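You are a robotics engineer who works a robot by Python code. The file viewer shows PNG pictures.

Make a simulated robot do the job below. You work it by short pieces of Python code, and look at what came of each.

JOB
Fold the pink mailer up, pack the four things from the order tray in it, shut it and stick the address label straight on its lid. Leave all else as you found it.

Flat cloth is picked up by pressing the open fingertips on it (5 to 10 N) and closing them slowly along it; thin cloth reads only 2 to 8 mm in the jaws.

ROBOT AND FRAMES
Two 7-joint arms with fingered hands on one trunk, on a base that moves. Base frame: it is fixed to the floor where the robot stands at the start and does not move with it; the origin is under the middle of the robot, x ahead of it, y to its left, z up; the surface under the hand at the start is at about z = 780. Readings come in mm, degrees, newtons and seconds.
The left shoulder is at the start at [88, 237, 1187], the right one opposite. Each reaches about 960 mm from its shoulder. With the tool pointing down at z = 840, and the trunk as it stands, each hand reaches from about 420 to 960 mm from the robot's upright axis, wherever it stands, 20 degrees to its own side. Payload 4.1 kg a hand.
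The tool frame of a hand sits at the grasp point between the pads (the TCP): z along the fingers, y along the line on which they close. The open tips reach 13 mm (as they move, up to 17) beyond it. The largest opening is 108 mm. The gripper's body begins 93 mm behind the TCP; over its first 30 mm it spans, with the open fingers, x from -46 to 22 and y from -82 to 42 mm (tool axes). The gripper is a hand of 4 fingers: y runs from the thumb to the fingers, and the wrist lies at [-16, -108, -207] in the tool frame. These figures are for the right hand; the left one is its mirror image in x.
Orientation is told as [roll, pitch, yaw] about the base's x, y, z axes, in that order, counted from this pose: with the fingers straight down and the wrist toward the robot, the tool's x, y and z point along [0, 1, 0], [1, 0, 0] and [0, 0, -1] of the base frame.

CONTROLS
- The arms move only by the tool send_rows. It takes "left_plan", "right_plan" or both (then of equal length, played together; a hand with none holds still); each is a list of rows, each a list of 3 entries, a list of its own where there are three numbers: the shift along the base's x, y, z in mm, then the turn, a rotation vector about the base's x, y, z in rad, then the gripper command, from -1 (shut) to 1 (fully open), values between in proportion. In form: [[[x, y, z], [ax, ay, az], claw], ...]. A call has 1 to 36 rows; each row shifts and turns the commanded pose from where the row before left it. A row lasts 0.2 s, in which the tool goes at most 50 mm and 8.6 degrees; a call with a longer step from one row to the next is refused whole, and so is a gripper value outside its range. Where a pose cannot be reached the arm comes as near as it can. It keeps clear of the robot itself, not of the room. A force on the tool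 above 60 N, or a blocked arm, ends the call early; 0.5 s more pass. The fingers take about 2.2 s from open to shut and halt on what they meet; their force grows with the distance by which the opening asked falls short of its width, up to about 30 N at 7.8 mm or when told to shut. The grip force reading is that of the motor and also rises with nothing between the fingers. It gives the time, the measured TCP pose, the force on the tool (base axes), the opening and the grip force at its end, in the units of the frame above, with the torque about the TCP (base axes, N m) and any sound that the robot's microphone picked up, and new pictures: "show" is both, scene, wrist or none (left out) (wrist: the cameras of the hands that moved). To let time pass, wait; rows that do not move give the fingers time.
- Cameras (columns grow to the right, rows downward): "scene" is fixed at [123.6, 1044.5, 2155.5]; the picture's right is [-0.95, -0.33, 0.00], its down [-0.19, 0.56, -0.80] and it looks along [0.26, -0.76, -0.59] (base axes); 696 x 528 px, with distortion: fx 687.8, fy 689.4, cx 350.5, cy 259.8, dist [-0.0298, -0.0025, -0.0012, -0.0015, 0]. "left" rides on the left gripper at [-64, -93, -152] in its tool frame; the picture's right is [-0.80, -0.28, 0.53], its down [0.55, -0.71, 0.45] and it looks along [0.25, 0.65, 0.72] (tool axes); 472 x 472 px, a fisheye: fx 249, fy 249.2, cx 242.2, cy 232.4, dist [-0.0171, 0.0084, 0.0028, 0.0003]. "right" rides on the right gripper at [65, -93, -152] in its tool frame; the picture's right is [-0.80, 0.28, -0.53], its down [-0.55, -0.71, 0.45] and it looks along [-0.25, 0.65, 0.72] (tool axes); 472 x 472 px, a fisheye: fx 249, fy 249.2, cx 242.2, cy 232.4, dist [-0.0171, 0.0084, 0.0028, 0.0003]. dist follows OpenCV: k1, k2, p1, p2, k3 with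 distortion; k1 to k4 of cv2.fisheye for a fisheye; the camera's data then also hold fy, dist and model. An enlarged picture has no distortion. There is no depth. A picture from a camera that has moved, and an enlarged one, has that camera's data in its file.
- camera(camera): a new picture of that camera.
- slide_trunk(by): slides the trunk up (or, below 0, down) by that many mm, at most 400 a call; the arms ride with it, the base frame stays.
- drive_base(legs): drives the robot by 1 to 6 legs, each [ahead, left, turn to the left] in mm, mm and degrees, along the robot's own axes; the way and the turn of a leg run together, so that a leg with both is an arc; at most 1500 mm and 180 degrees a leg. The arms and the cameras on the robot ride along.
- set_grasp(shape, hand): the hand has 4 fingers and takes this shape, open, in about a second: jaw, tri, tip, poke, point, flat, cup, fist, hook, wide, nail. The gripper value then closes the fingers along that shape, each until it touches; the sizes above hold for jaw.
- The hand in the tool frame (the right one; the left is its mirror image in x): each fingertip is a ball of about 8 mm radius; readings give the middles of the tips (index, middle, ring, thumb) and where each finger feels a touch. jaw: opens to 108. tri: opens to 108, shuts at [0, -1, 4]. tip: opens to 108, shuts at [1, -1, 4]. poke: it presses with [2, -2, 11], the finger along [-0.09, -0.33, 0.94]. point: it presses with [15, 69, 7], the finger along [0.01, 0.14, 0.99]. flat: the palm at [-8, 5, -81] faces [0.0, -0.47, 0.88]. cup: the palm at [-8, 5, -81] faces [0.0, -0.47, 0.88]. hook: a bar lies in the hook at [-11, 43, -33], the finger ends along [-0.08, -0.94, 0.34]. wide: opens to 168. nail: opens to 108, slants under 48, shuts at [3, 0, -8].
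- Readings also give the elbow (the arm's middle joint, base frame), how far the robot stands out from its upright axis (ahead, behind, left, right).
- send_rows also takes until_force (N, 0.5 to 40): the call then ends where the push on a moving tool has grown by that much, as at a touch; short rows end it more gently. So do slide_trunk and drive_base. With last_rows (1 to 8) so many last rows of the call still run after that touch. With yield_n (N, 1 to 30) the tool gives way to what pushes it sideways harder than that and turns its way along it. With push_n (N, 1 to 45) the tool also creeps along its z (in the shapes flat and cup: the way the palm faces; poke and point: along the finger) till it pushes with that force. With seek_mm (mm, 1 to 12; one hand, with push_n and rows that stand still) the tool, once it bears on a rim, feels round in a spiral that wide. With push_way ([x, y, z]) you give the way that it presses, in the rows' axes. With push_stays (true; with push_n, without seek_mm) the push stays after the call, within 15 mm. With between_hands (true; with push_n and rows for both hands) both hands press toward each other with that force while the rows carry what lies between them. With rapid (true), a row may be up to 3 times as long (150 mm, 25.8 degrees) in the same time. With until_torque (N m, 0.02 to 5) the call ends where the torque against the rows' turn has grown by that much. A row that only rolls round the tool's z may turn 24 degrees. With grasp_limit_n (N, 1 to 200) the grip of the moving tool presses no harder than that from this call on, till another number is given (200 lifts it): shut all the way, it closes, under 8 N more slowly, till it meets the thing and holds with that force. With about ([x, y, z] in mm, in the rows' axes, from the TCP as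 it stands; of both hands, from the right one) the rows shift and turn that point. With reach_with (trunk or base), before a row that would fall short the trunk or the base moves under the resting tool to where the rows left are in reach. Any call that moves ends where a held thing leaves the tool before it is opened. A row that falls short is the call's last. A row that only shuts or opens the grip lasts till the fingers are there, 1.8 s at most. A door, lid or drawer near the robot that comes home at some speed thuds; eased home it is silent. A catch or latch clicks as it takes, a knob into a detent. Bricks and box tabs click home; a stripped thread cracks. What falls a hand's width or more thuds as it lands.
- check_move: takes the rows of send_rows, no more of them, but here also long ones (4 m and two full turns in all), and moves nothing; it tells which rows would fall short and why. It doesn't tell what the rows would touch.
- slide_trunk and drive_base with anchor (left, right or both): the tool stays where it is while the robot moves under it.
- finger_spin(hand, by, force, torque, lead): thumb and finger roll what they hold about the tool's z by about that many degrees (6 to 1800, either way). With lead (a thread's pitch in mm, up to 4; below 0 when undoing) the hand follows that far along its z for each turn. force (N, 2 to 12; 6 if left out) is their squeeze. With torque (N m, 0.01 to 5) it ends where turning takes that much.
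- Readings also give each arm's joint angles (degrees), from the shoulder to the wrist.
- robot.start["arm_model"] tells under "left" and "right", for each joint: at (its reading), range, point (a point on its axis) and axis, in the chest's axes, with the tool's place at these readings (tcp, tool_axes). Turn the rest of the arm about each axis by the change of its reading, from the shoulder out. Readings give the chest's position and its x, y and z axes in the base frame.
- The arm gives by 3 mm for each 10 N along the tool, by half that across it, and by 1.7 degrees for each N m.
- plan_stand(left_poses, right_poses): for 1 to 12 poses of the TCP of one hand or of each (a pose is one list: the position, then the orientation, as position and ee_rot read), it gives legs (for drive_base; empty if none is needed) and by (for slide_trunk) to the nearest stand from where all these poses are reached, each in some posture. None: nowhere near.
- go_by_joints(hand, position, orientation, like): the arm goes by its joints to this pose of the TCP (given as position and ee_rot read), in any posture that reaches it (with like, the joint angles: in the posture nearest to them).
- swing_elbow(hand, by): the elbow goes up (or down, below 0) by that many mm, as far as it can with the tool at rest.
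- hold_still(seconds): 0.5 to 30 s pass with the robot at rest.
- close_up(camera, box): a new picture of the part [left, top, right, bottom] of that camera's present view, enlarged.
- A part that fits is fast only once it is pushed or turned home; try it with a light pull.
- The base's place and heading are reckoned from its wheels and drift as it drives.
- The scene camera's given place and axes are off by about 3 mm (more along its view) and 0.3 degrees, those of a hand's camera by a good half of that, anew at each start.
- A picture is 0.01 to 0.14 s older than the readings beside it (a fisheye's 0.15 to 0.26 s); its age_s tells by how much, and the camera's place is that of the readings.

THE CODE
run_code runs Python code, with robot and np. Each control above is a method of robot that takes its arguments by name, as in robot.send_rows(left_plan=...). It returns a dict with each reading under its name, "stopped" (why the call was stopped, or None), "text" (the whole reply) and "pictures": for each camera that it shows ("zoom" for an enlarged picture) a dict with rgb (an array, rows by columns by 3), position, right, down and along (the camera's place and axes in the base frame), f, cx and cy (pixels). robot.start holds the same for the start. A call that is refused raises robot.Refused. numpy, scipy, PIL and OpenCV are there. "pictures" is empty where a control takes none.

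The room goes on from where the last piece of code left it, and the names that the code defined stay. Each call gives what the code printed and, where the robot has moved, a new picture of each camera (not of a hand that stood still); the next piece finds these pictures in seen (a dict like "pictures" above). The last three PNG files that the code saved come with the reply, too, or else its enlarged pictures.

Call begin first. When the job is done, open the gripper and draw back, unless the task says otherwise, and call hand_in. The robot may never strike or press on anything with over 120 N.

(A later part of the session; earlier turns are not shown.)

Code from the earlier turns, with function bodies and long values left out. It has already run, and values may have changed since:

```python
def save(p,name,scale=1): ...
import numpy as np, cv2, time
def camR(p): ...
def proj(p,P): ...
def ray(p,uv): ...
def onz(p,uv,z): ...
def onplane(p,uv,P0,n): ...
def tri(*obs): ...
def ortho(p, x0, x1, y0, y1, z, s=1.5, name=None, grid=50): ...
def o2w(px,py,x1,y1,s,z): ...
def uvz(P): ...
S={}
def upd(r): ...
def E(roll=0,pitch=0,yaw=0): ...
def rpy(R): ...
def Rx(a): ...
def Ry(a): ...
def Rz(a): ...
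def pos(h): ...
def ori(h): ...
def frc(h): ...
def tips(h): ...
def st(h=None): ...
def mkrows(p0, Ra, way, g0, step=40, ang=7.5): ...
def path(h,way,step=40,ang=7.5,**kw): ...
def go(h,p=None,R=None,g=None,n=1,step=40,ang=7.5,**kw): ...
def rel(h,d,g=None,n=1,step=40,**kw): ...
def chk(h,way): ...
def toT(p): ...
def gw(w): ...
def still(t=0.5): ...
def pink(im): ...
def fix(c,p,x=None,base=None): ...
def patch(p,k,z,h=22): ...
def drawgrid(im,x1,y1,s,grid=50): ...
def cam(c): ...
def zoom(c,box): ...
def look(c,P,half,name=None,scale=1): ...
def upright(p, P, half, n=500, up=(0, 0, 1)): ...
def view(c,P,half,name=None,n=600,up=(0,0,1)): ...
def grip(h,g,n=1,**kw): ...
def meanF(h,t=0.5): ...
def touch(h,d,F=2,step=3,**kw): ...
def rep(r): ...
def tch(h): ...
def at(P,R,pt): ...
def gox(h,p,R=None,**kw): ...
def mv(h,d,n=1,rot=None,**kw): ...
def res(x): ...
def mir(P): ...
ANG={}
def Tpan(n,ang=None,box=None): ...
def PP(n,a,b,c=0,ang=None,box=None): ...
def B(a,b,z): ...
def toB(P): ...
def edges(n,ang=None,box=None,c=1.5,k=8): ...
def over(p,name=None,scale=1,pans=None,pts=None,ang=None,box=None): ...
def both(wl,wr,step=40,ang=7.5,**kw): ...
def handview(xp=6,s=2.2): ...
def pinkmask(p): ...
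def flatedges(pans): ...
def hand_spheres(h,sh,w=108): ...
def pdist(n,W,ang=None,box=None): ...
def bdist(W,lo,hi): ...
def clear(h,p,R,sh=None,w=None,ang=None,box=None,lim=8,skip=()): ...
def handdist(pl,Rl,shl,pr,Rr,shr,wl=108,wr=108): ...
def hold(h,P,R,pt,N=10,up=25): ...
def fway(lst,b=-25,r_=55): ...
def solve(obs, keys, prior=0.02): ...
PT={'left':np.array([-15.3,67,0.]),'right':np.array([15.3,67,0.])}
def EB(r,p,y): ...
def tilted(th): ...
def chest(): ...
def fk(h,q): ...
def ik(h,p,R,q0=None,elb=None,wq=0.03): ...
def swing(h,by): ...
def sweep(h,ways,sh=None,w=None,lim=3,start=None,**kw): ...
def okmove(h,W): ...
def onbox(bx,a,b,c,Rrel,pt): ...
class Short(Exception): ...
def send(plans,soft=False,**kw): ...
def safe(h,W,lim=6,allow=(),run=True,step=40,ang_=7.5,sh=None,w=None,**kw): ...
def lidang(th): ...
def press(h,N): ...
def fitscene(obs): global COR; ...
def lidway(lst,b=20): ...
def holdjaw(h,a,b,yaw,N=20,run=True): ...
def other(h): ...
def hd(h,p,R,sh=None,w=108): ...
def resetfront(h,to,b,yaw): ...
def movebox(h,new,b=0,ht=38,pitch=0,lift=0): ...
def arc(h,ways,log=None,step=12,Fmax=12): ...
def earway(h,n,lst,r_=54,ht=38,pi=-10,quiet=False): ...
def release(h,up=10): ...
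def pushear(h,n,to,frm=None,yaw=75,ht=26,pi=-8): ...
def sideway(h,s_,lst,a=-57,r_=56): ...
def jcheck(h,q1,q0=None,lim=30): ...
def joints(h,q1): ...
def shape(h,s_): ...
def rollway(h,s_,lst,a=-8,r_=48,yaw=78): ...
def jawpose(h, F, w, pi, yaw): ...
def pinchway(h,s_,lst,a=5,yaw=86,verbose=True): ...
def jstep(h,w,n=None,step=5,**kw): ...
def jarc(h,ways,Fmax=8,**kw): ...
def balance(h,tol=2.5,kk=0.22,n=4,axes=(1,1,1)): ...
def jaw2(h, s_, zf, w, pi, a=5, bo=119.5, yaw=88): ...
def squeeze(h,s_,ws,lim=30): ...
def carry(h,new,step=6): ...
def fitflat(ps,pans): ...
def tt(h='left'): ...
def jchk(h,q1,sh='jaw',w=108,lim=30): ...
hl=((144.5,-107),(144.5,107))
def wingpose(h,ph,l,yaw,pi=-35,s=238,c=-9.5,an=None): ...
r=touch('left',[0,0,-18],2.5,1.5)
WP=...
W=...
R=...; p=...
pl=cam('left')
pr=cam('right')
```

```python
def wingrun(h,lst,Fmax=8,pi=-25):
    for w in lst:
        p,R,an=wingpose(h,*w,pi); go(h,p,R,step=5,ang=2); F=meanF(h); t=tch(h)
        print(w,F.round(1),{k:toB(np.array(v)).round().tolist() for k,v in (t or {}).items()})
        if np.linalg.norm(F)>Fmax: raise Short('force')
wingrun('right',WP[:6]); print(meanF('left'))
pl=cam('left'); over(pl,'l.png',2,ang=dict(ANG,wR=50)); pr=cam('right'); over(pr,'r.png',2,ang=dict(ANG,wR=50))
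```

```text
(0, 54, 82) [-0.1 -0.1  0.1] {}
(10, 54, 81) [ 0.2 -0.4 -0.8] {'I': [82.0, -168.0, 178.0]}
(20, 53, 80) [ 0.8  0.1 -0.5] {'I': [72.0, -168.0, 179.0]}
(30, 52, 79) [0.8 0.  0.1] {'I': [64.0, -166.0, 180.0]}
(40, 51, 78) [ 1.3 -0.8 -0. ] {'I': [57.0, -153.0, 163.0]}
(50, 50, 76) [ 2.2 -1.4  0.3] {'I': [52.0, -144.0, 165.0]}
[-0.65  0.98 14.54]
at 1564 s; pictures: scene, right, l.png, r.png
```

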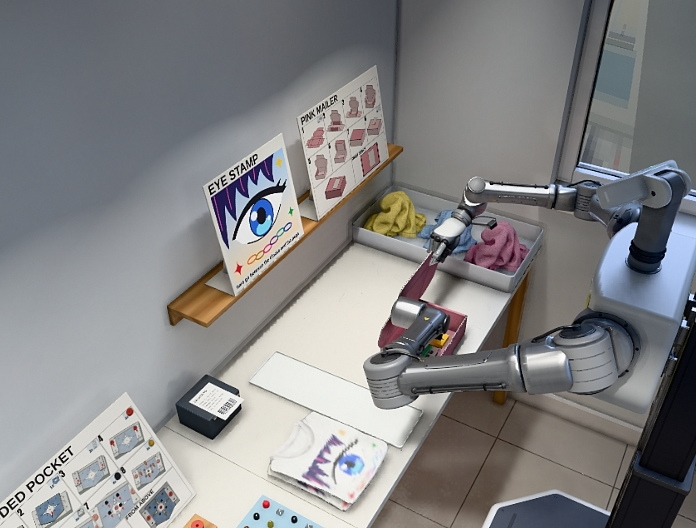

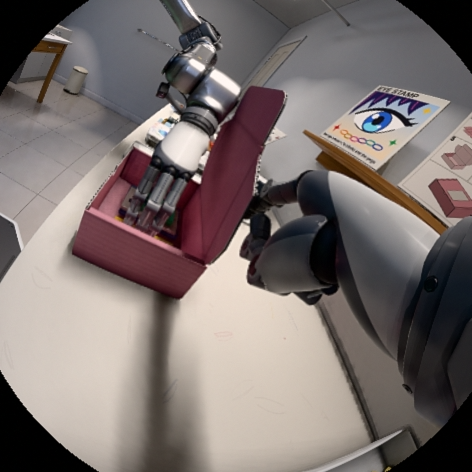

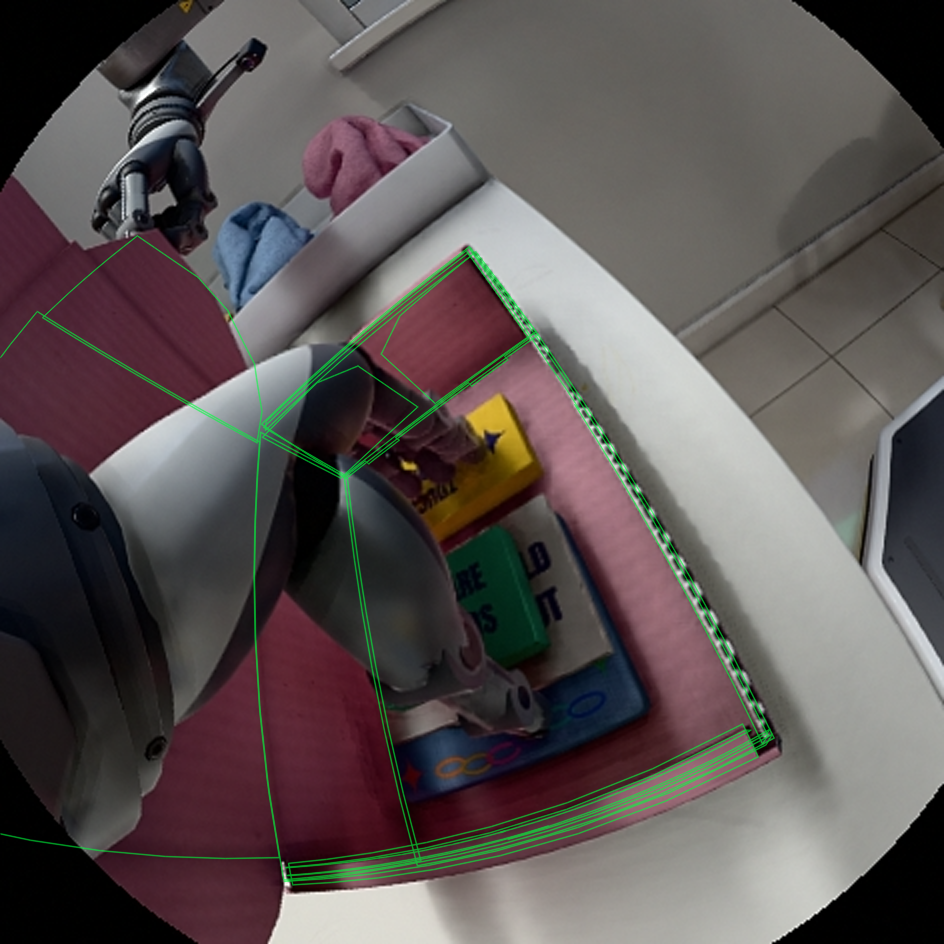

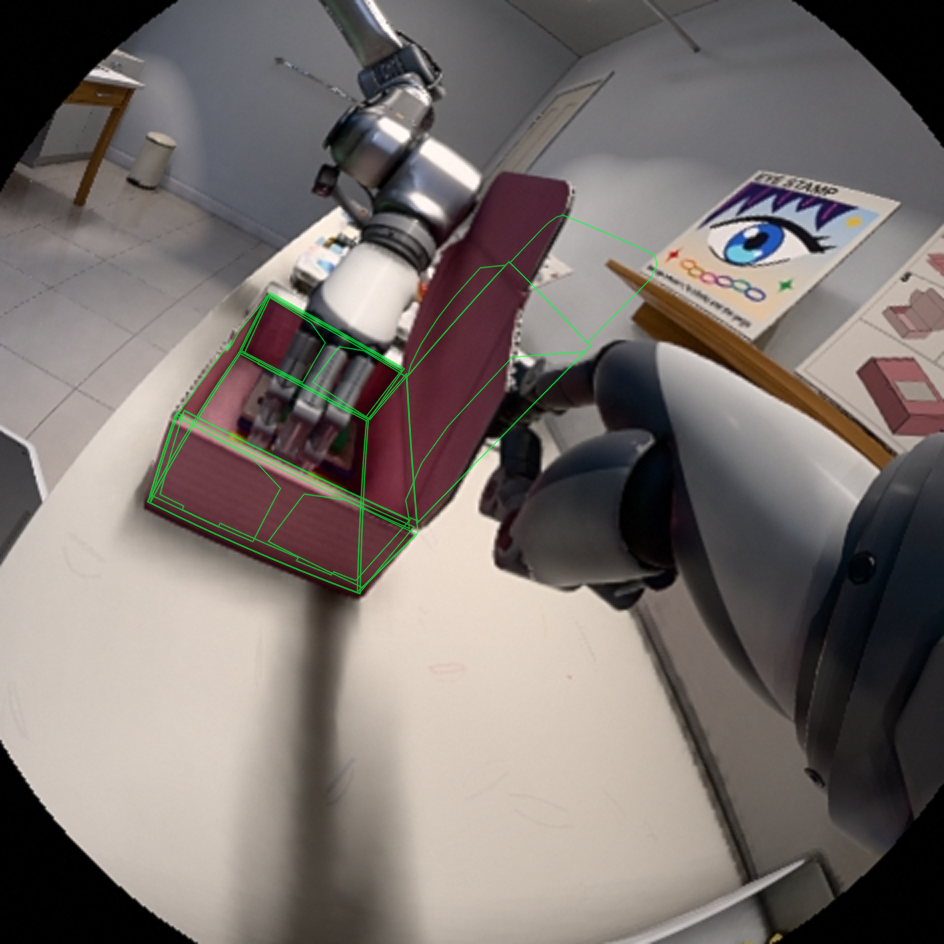

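```python
A0=dict(ANG)
l1=view('left',PP('lid',270,-125,0,dict(ANG,lid=15)),70,'l1.png',700)
r1=view('right',PP('lid',250,-125,0,dict(ANG,lid=15)),110,'r1.png',800)
r2=view('right',B(72,-115,72),40,'r2.png',600)
```

```text
at 1567 s; pictures: l1.png, r1.png, r2.png
```

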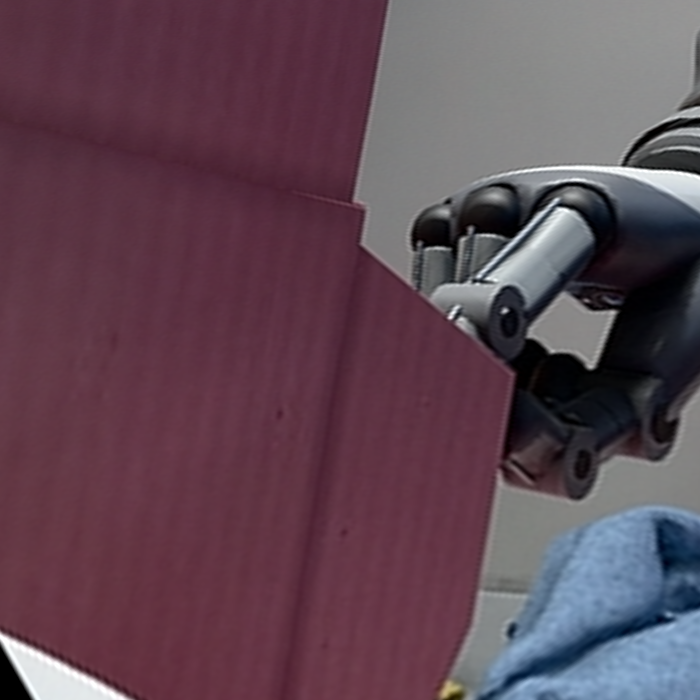

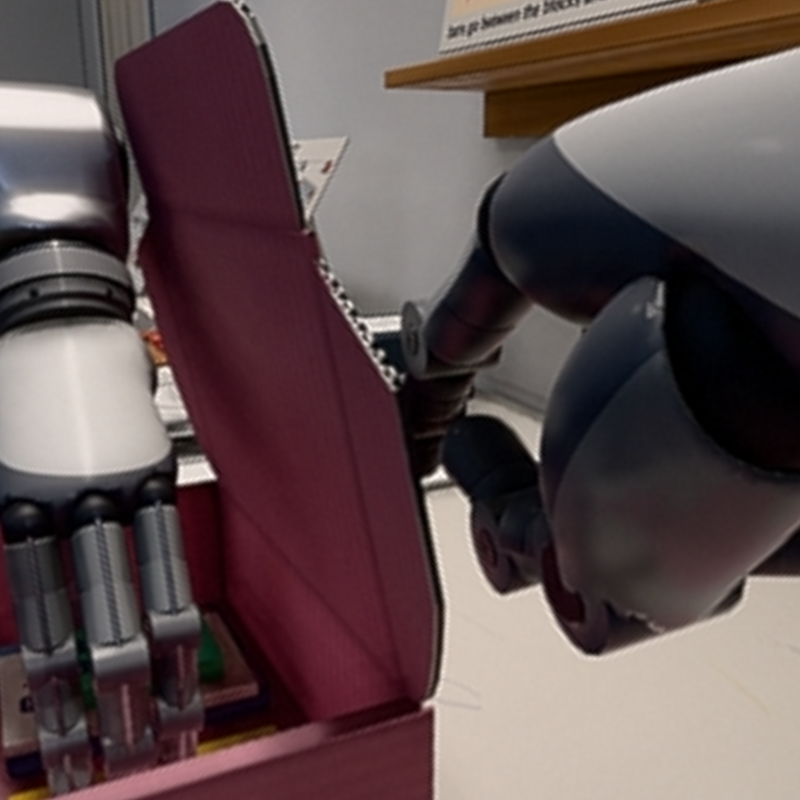

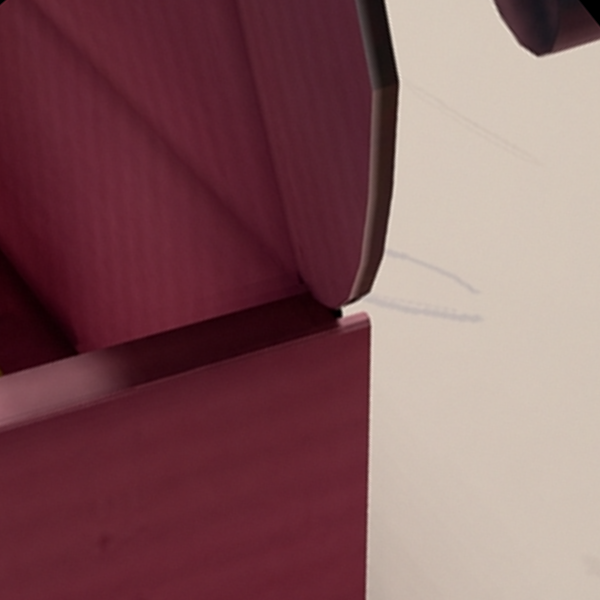

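```python
ANG.update(lid=12,wR=25,back=88)
obs=[(l1,'lid',(293.5,-107),(364,206)),(l1,'wR',(268,-168),(513,372)),(r1,'lid',(293.5,-107),(308,232)),(r1,'wR',(268,-168),(388,389)),(r2,'back',hl,(60,50)),(r2,'back',hl,(295,275))]
solve(obs,['back','lid','wR']); over(r1,'r1.png',1); over(l1,'l1.png',1)
print(tch('left'),meanF('left'),meanF('right'))
```

```text
{'back': 91.1, 'lid': 9.0, 'wR': 8.6} res 2.2
{'M': [454.3, -320.6, 795.9], 'T': [447.8, -192.7, 796.8]} [-0.36  0.62 14.68] [1.5  0.01 0.1 ]
at 1571 s; pictures: scene, r1.png, l1.png
```

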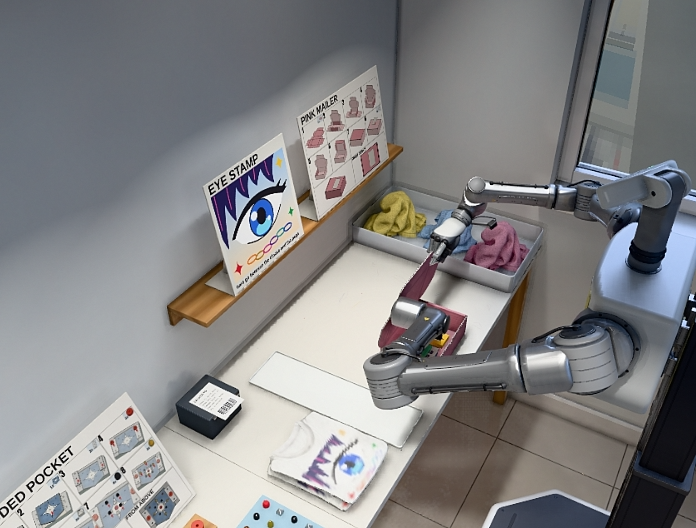

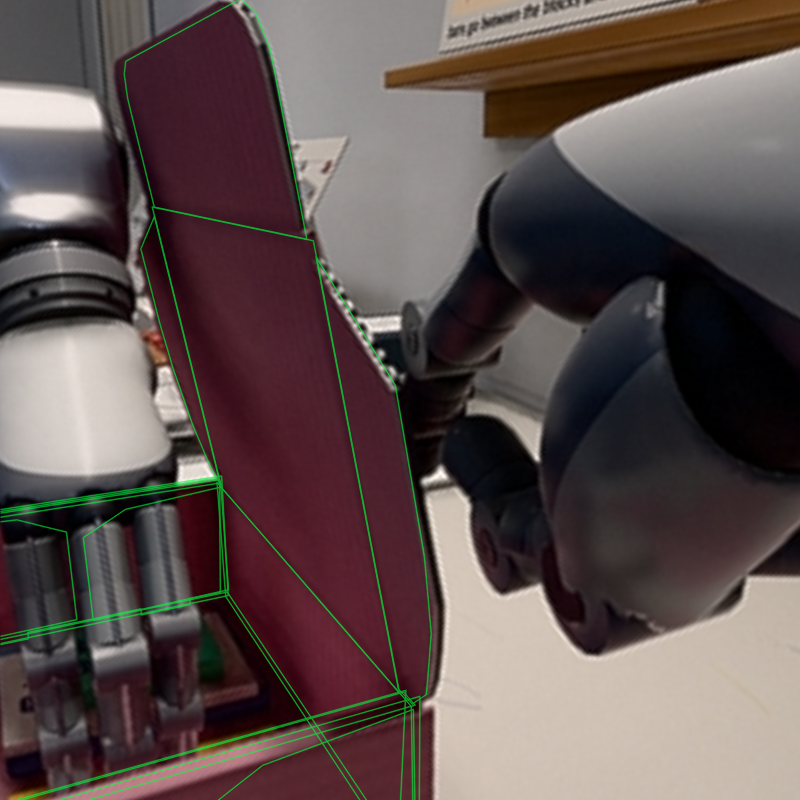

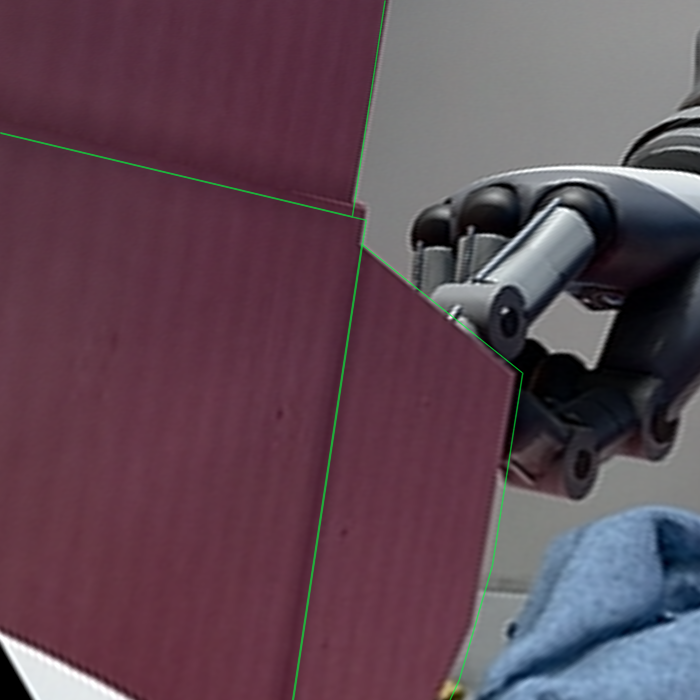

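```python
def wingrun2(h,lst,Fmax=8,pi=-25,s=226):
    for ph,l,y,bk,ld in lst:
        p,R,an=wingpose(h,ph,l,y,pi,s=s,an=dict(ANG,back=bk,lid=ld)); go(h,p,R,step=4,ang=2); F=meanF(h,1); t=tch(h)
        print((ph,l),F.round(1),{k:toB(np.array(v)).round().tolist() for k,v in (t or {}).items()})
        if np.linalg.norm(F)>Fmax: raise Short('force')
wingrun2('right',[(8,52,82,91,7),(18,53,81,91,11),(28,53,80,91,13),(38,52,78,91,13),(48,51,76,91,12)])
print(meanF('left'))
an=dict(ANG,lid=12,wR=48)
l1=view('left',PP('lid',270,-115,0,an),80,None,700); over(l1,'l1.png',1,ang=an)
r1=view('right',PP('lid',230,-115,0,an),110,None,800); over(r1,'r1.png',1,ang=an)
r2=view('right',B(66,-115,76),40,'r2.png',600)
```

```text
(8, 52) [ 1.  -0.2  0. ] {'I': [60.0, -159.0, 149.0]}
(18, 53) [ 1.9  0.4 -0. ] {'I': [46.0, -156.0, 147.0]}
(28, 53) [ 2.4 -0.6  1.4] {'I': [39.0, -150.0, 142.0]}
(38, 52) [ 2.4 -0.9 -0.1] {'I': [29.0, -145.0, 139.0]}
(48, 51) [ 1.7 -1.1 -0.3] {'I': [22.0, -140.0, 142.0]}
[-0.65  0.95 14.77]
at 1587 s; pictures: scene, right, l1.png, r1.png, r2.png
```

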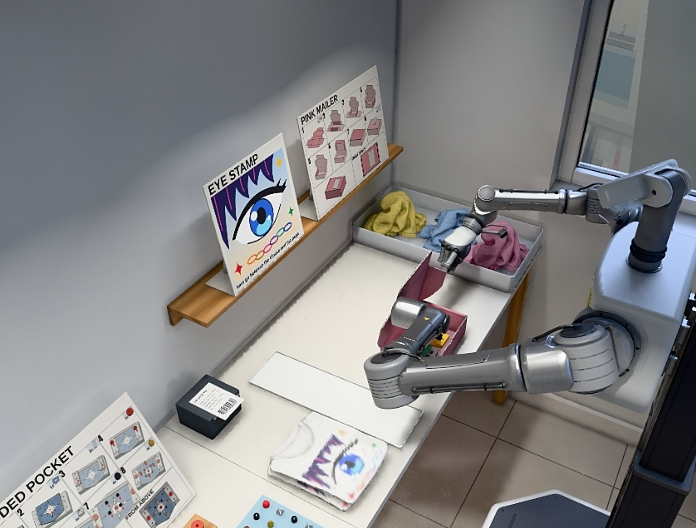

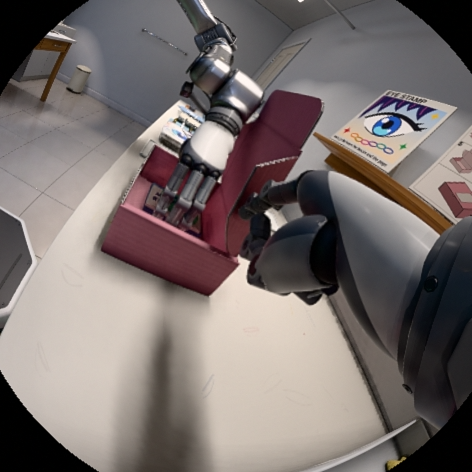

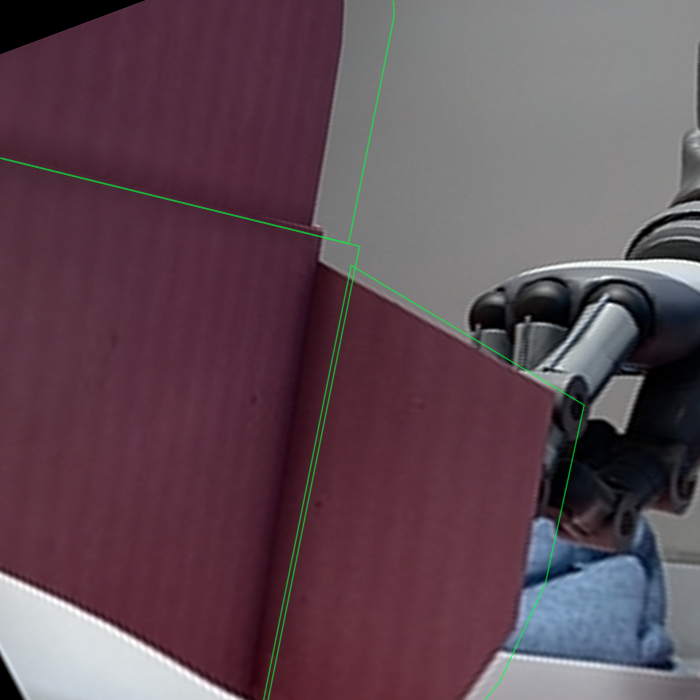

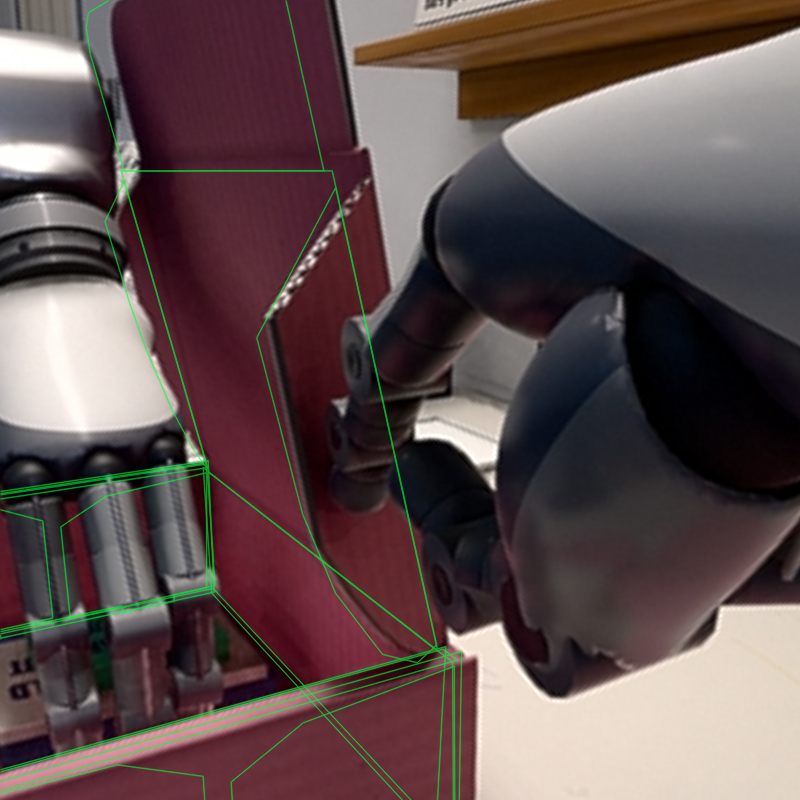

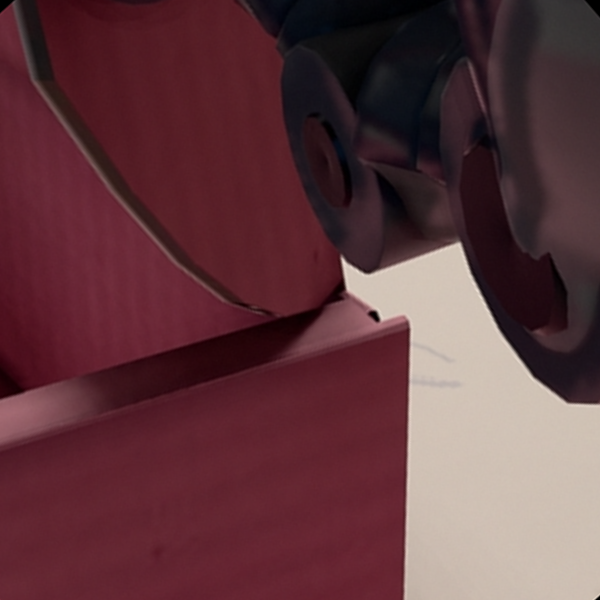

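```python
wingrun2('right',[(60,50,74,91,7),(70,49,72,91,4),(80,48,70,90,2),(90,47,68,88,1),(100,47,66,86,1),(110,47,64,85,0.5)])
an=dict(ANG,back=85,lid=0.5,wR=110)
l1=view('left',PP('lid',270,-100,0,an),90,None,700); over(l1,'l1.png',1,ang=an)
r1=view('right',PP('lid',230,-100,0,an),110,None,800); over(r1,'r1.png',1,ang=an)
z=look('scene',PP('lid',250,-100,0,an),110); over(z,'s1.png',1,ang=an)
```

```text
(60, 50) [ 0.7 -1.6 -0.6] {'I': [23.0, -129.0, 144.0]}
(70, 49) [ 0.2 -1.9 -0. ] {'I': [25.0, -126.0, 143.0]}
(80, 48) [-0.1 -1.5 -0.7] {'I': [26.0, -114.0, 146.0]}
(90, 47) [-0.8 -1.1  0.1] {'I': [33.0, -107.0, 150.0]}
(100, 47) [-0.6 -1.3 -0.2] {'I': [35.0, -97.0, 151.0]}
(110, 47) [-1.1 -1.5  0.6] {'I': [49.0, -94.0, 152.0]}
at 1603 s; pictures: scene, right, l1.png, r1.png, s1.png
```

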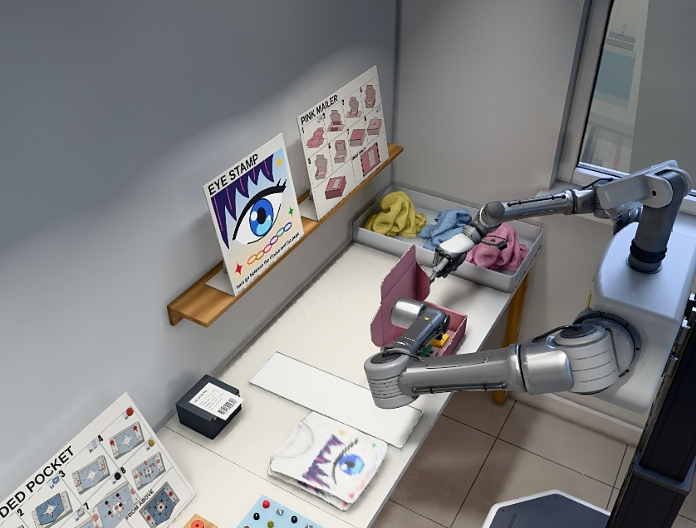

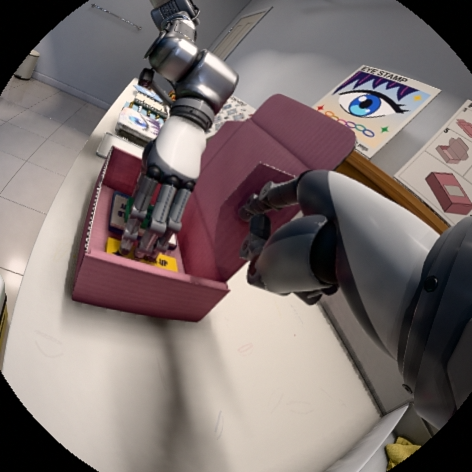

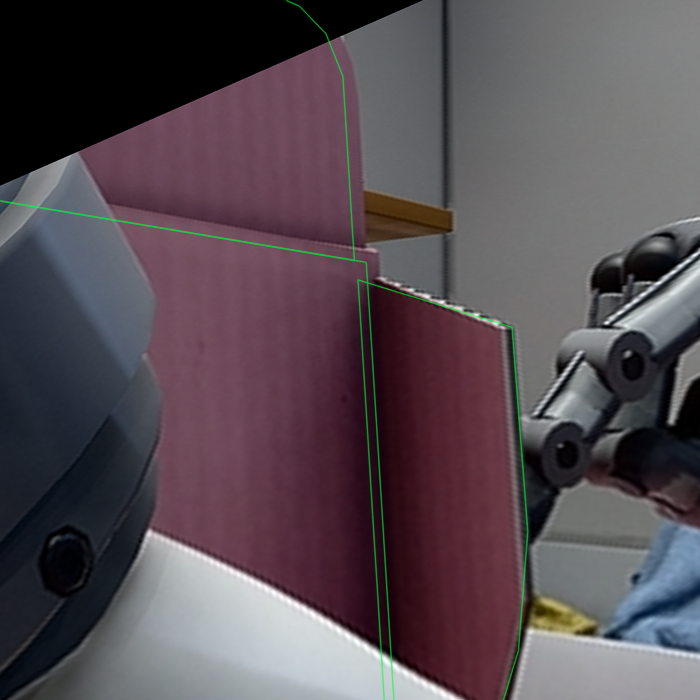

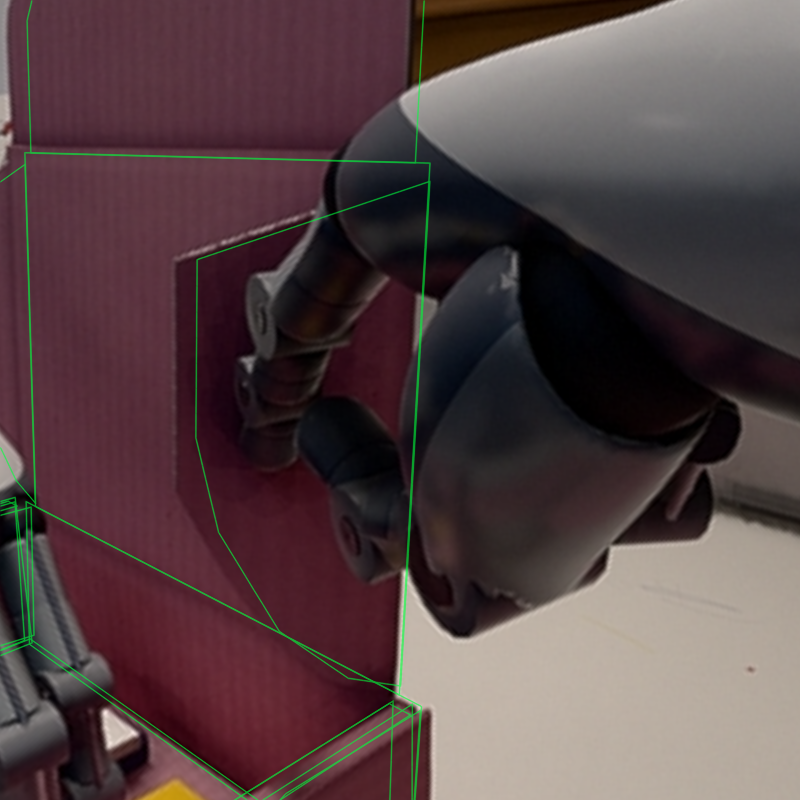

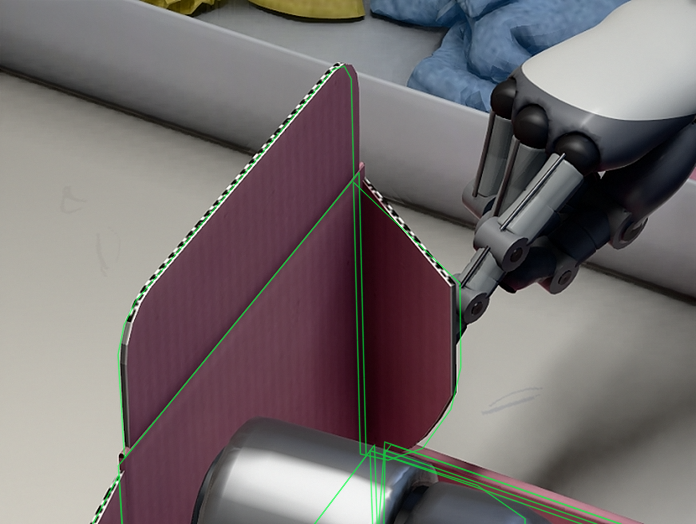

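```python
wingrun2('right',[(100,47,66,85,1),(90,47,68,85,1),(80,47,70,85,1),(65,47,70,85,1)])
ANG.update(back=85,lid=1,wR=88)
l1=view('left',PP('lid',270,-100,0),90,None,700); over(l1,'l1.png',1)
z=look('scene',PP('lid',250,-100,0),110); over(z,'s1.png',1)
```

```text
(100, 47) [ 0.1 -0.9  0.2] {'I': [41.0, -101.0, 153.0]}
(90, 47) [ 0.1 -0.6  0.2] {'I': [38.0, -108.0, 151.0]}
(80, 47) [ 0.  -0.3 -0. ] {}
(65, 47) [ 0.2 -0.1 -0.2] {}
at 1614 s; pictures: scene, right, l1.png, s1.png
```

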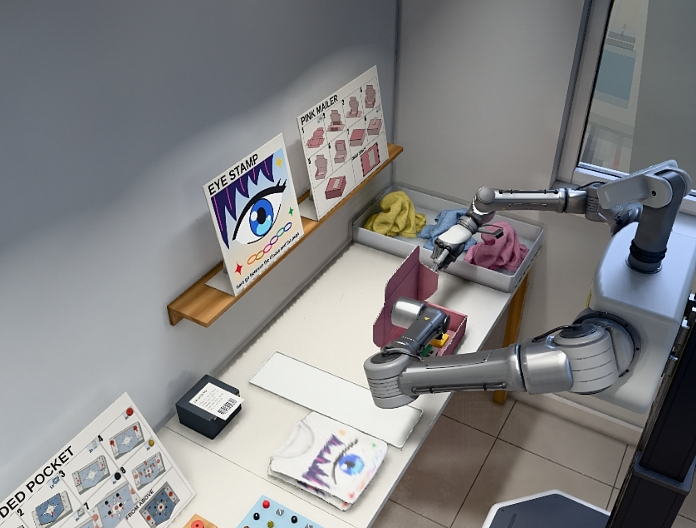

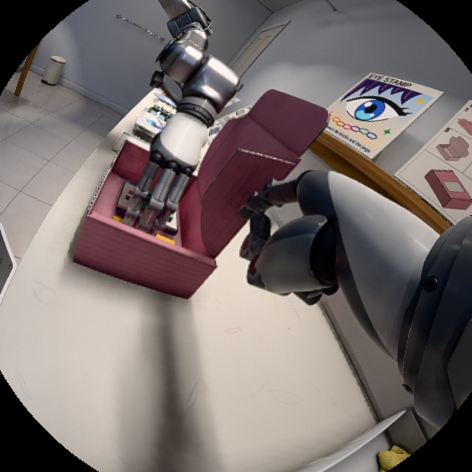

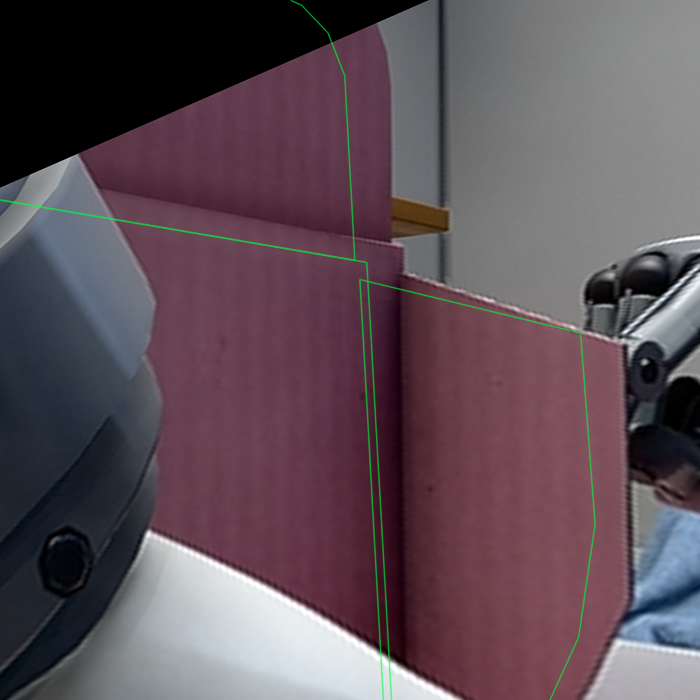

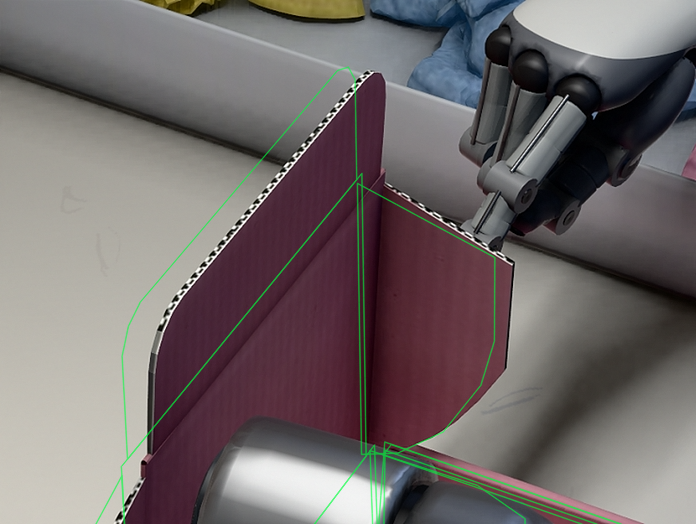

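```python
ANG['back']=87
solve([(l1,'wR',(289,-108),(403,273),0),(l1,'wR',(268,-168),(627,343),0),(z,'wR',(289,-108),(385,185),0),(z,'wR',(268,-168),(512,262),0)],['lid','wR'])
r1=view('right',PP('lid',200,-115,0),110,None,800); over(r1,'r1.png',1)
r2=view('right',B(60,-112,76),40,None,600); over(r2,'r2.png',1)
```

```text
{'lid': 2.1, 'wR': 86.0} res 1.8
at 1617 s; pictures: r1.png, r2.png
```

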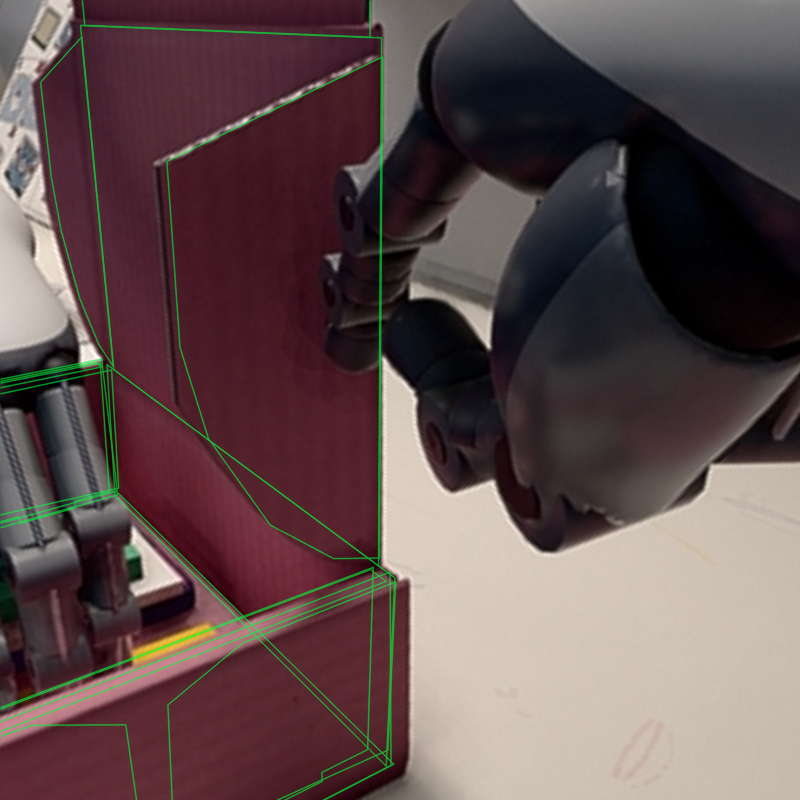

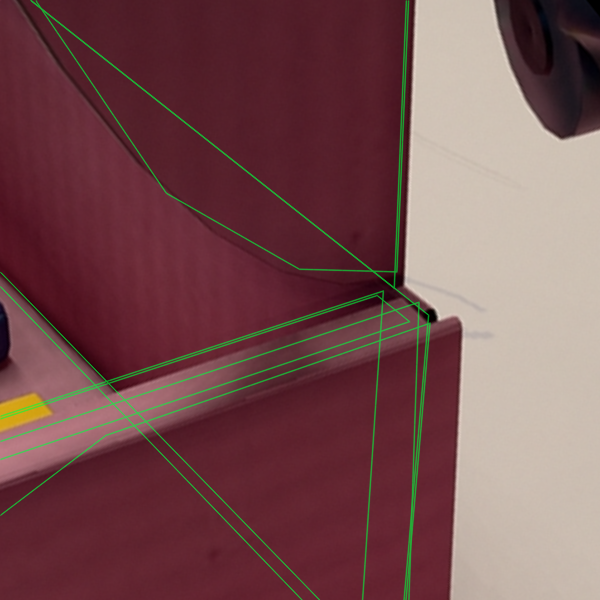

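```python
safe('right',[(pos('right')+[0,-50,10],ori('right')),(np.array([430,-500,960.]),EB(0,-8,65))],lim=2)
release('left',10)
safe('left',[(pos('left')+[0,0,90],ori('left')),(np.array([440,-60,930.]),EB(0,-10,-80))],lim=3)
shape('right','jaw'); shape('left','point'); st()
print(hand_spheres('right','jaw',108)[2][-14:],hand_spheres('right','jaw',108)[0][-8:],hand_spheres('right','jaw',108)[1][-8:])
for y in (90,80,70,60):
    R=EB(0,-0.9,y); p=at(B(-34,-46+(90-y)*0.2,15+9.5),R,[-7,-61,2]); print(y,toB(p+R@np.array([-10,62,4])).round(),toB(p+R@np.array([9,61,4])).round(),[clear('right',p+[0,0,dz],R,'jaw',108,lim=15,skip=('base','table')) for dz in (0,40,80)])
```

```text
L p [439.2 -60.3 931.5] rpy [ -0.1 -10.3 -79.2] F [ 0.1 -0.3 -0.6] w 0.1 gf 0.1 point elb [ 252.  365. 1214.] q [ 61  64 -79 124  78 -28  -9]
R p [ 430.8 -500.9  960. ] rpy [-0.1 -8.3 65.7] F [-0.1 -0.2  0.4] w 105.9 gf 0.0 jaw elb [  81. -768. 1247.] q [ 26  87 -38 120 110 -40 -41]
['T2', 'T2', 'T2', 'T3', 'T3', 'T3', 'Ttip', 'Ttip', 'Ttip', 'flange', 'flange', 'wrist', 'cam', 'cam'] [[  -5.67  -58.67   -5.67]
 [  -6.08  -59.83   -1.83]
 [  -6.5   -61.      2.  ]
 [ -16.    -62.   -145.  ]
 [ -16.    -85.   -176.  ]
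 [ -16.   -108.   -207.  ]
 [  65.   -100.   -160.  ]
 [  35.    -90.   -160.  ]] [ 8.13  7.92  7.7  36.   42.   55.   26.   18.  ]
90 [-31.  77.  24.] [-50.  76.  24.] [{'wR': ('wrist', 5.7)}, {}, {}]
80 [-10.  77.  24.] [-29.  79.  24.] [{'wR': ('wrist', 12.8)}, {}, {}]
70 [11. 73. 24.] [-7. 78. 24.] [{}, {}, {}]
60 [30. 65. 24.] [13. 74. 24.] [{}, {}, {}]
at 1627 s; pictures: scene, right, left
```

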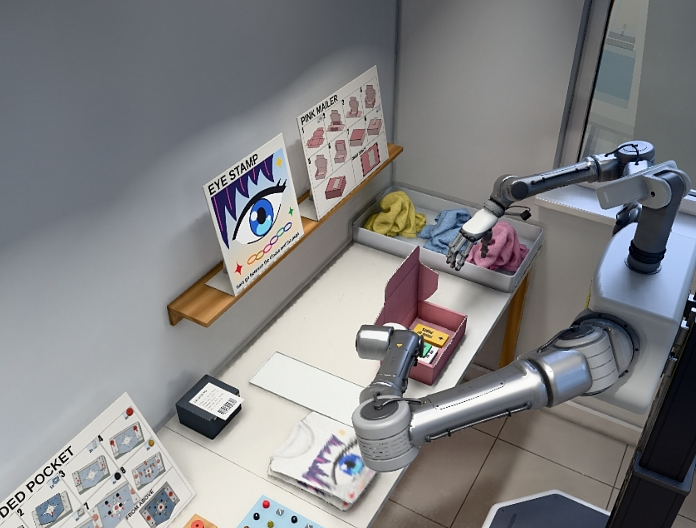

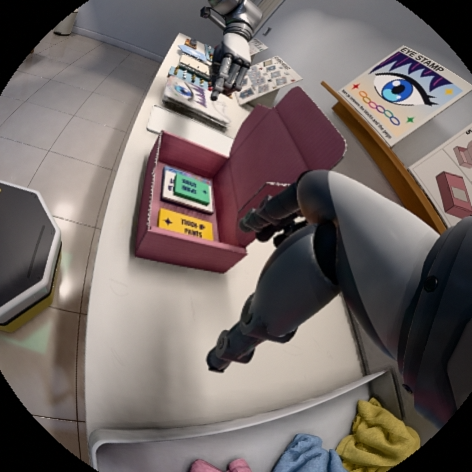

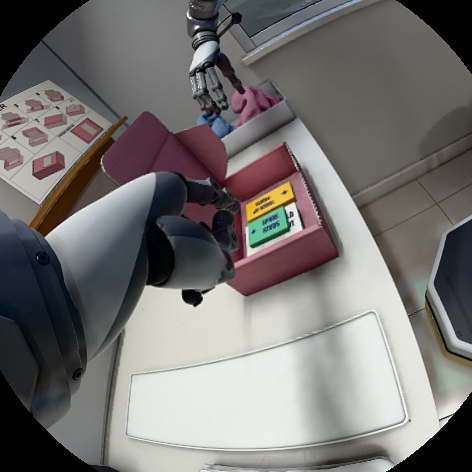

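```python
safe('left',[(np.array([470,0,935.]),EB(0,-20,-80))])
R=EB(0,-0.9,80); p=at(B(-34,-42,15+9.5),R,[-7,-61,2])
safe('right',[(np.array([400,-440,920.]),EB(0,-3,75)),(np.array([415,-330,905.]),R),(p+[0,0,95],R),(p+[0,0,25],R)],lim=6); gox('right',p+[0,0,12],R); print(toB(tips('right')))
r=touch('right',[0,0,-18],2.5,1.5); print(r['stopped'],toB(tips('right')),tch('right'))
press('right',16); print({k:toB(np.array(v)).round(1) for k,v in tch('right').items()},S['right_wrist_torque'])
LW=[(0,53,82,87,2),(4,53,82,90,4),(10,53,82,91,7),(18,53,81,91,10),(28,53,80,91,11),(38,52,78,91,11),(48,51,76,91,10),(60,50,74,91,7),(70,49,72,91,4),(80,48,70,90,2),(90,47,68,88,1),(100,47,66,86,1),(110,47,64,85,0.5)]
W=[wingpose('left',0,100,82,-25,s=226,c=-10)[:2],wingpose('left',0,90,82,-25,s=226,c=-20)[:2],wingpose('left',0,54,82,-25,s=226,c=-18)[:2]]
print(okmove('left',W+[wingpose('left',w[0],w[1],w[2],-25,s=226,an=dict(ANG,back=w[3],lid=w[4]))[:2] for w in LW]))
for w in LW[::2]:
    p,R,an=wingpose('left',w[0],w[1],w[2],-25,s=226,an=dict(ANG,back=w[3],lid=w[4])); print(w,clear('left',p,R,'point',0,ang=an,lim=8),hd('left',p,R,w=0),clear('right',pos('right'),ori('right'),'jaw',108,ang=an,lim=10,skip=('base','table')))
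safe('left',W,lim=4); still(); st()
pl=cam('left'); over(pl,'l.png',2); pr=cam('right'); over(pr,'r.png',2)
```

```text
[[-29.02  77.99  33.88]
 [ -9.87  76.59  34.47]
 [  8.08  74.85  39.75]
 [-33.72 -42.39  35.79]]
stopped in row 8 (right hand): the force on the tool changed by as much as was asked; the commanded pose now lies on the row's line, as far along as the tool got [[-29.58  77.18  25.39]
 [-10.54  76.83  25.09]
 [  6.11  74.08  30.55]
 [-34.27 -43.2   27.09]] {'M': [453.7, -192.7, 798.4]}
press 16.0 {'M': [449.8, -191.1, 797.9], 'T': [426.8, -315.6, 796.0]}
{'M': array([-10.2,  79.4,  17.9]), 'T': array([-34.6, -44.8,  16. ])} [0.5, -0.31, 0.08]
(True, 'every row is in reach')
(0, 53, 82, 87, 2) {'wL': ('I2', 0.4)} (124.5, 'Itip', 'R1') {}
(10, 53, 82, 91, 7) {'wL': ('Itip', 0.8)} (111.2, 'Itip', 'R1') {'wR': ('wrist', 3.2)}
(28, 53, 80, 91, 11) {'wL': ('Itip', 0.8)} (98.9, 'Itip', 'R1') {'wR': ('wrist', 3.7)}
(48, 51, 76, 91, 10) {'wL': ('Itip', 0.8)} (86.5, 'Itip', 'R1') {'wR': ('wrist', 3.5)}
(70, 49, 72, 91, 4) {'wL': ('Itip', 0.8)} (75.6, 'Itip', 'R1') {'wR': ('wrist', 4.0)}
(90, 47, 68, 88, 1) {'wL': ('Itip', 0.8)} (67.6, 'Itip', 'R1') {}
(110, 47, 64, 85, 0.5) {'wL': ('Itip', 0.8)} (58.9, 'Itip', 'palm') {}
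L p [564.7 -47.  900.5] rpy [ -0.1 -24.8 -81.2] F [0.3 0.6 0.2] w 0.1 gf 0.0 point elb [ 272.  317. 1136.] q [ 52  50 -59  88 124 -41 -64]
R p [ 429.7 -253.3  807.5] rpy [-0.5 -1.8 80.9] F [-1.7 -2.9 17. ] w 101.5 gf 0.1 jaw elb [ 219. -637. 1063.] q [ 37  48 -62 114  65 -49 -17]
at 1642 s; pictures: scene, right, left, l.png, r.png
```

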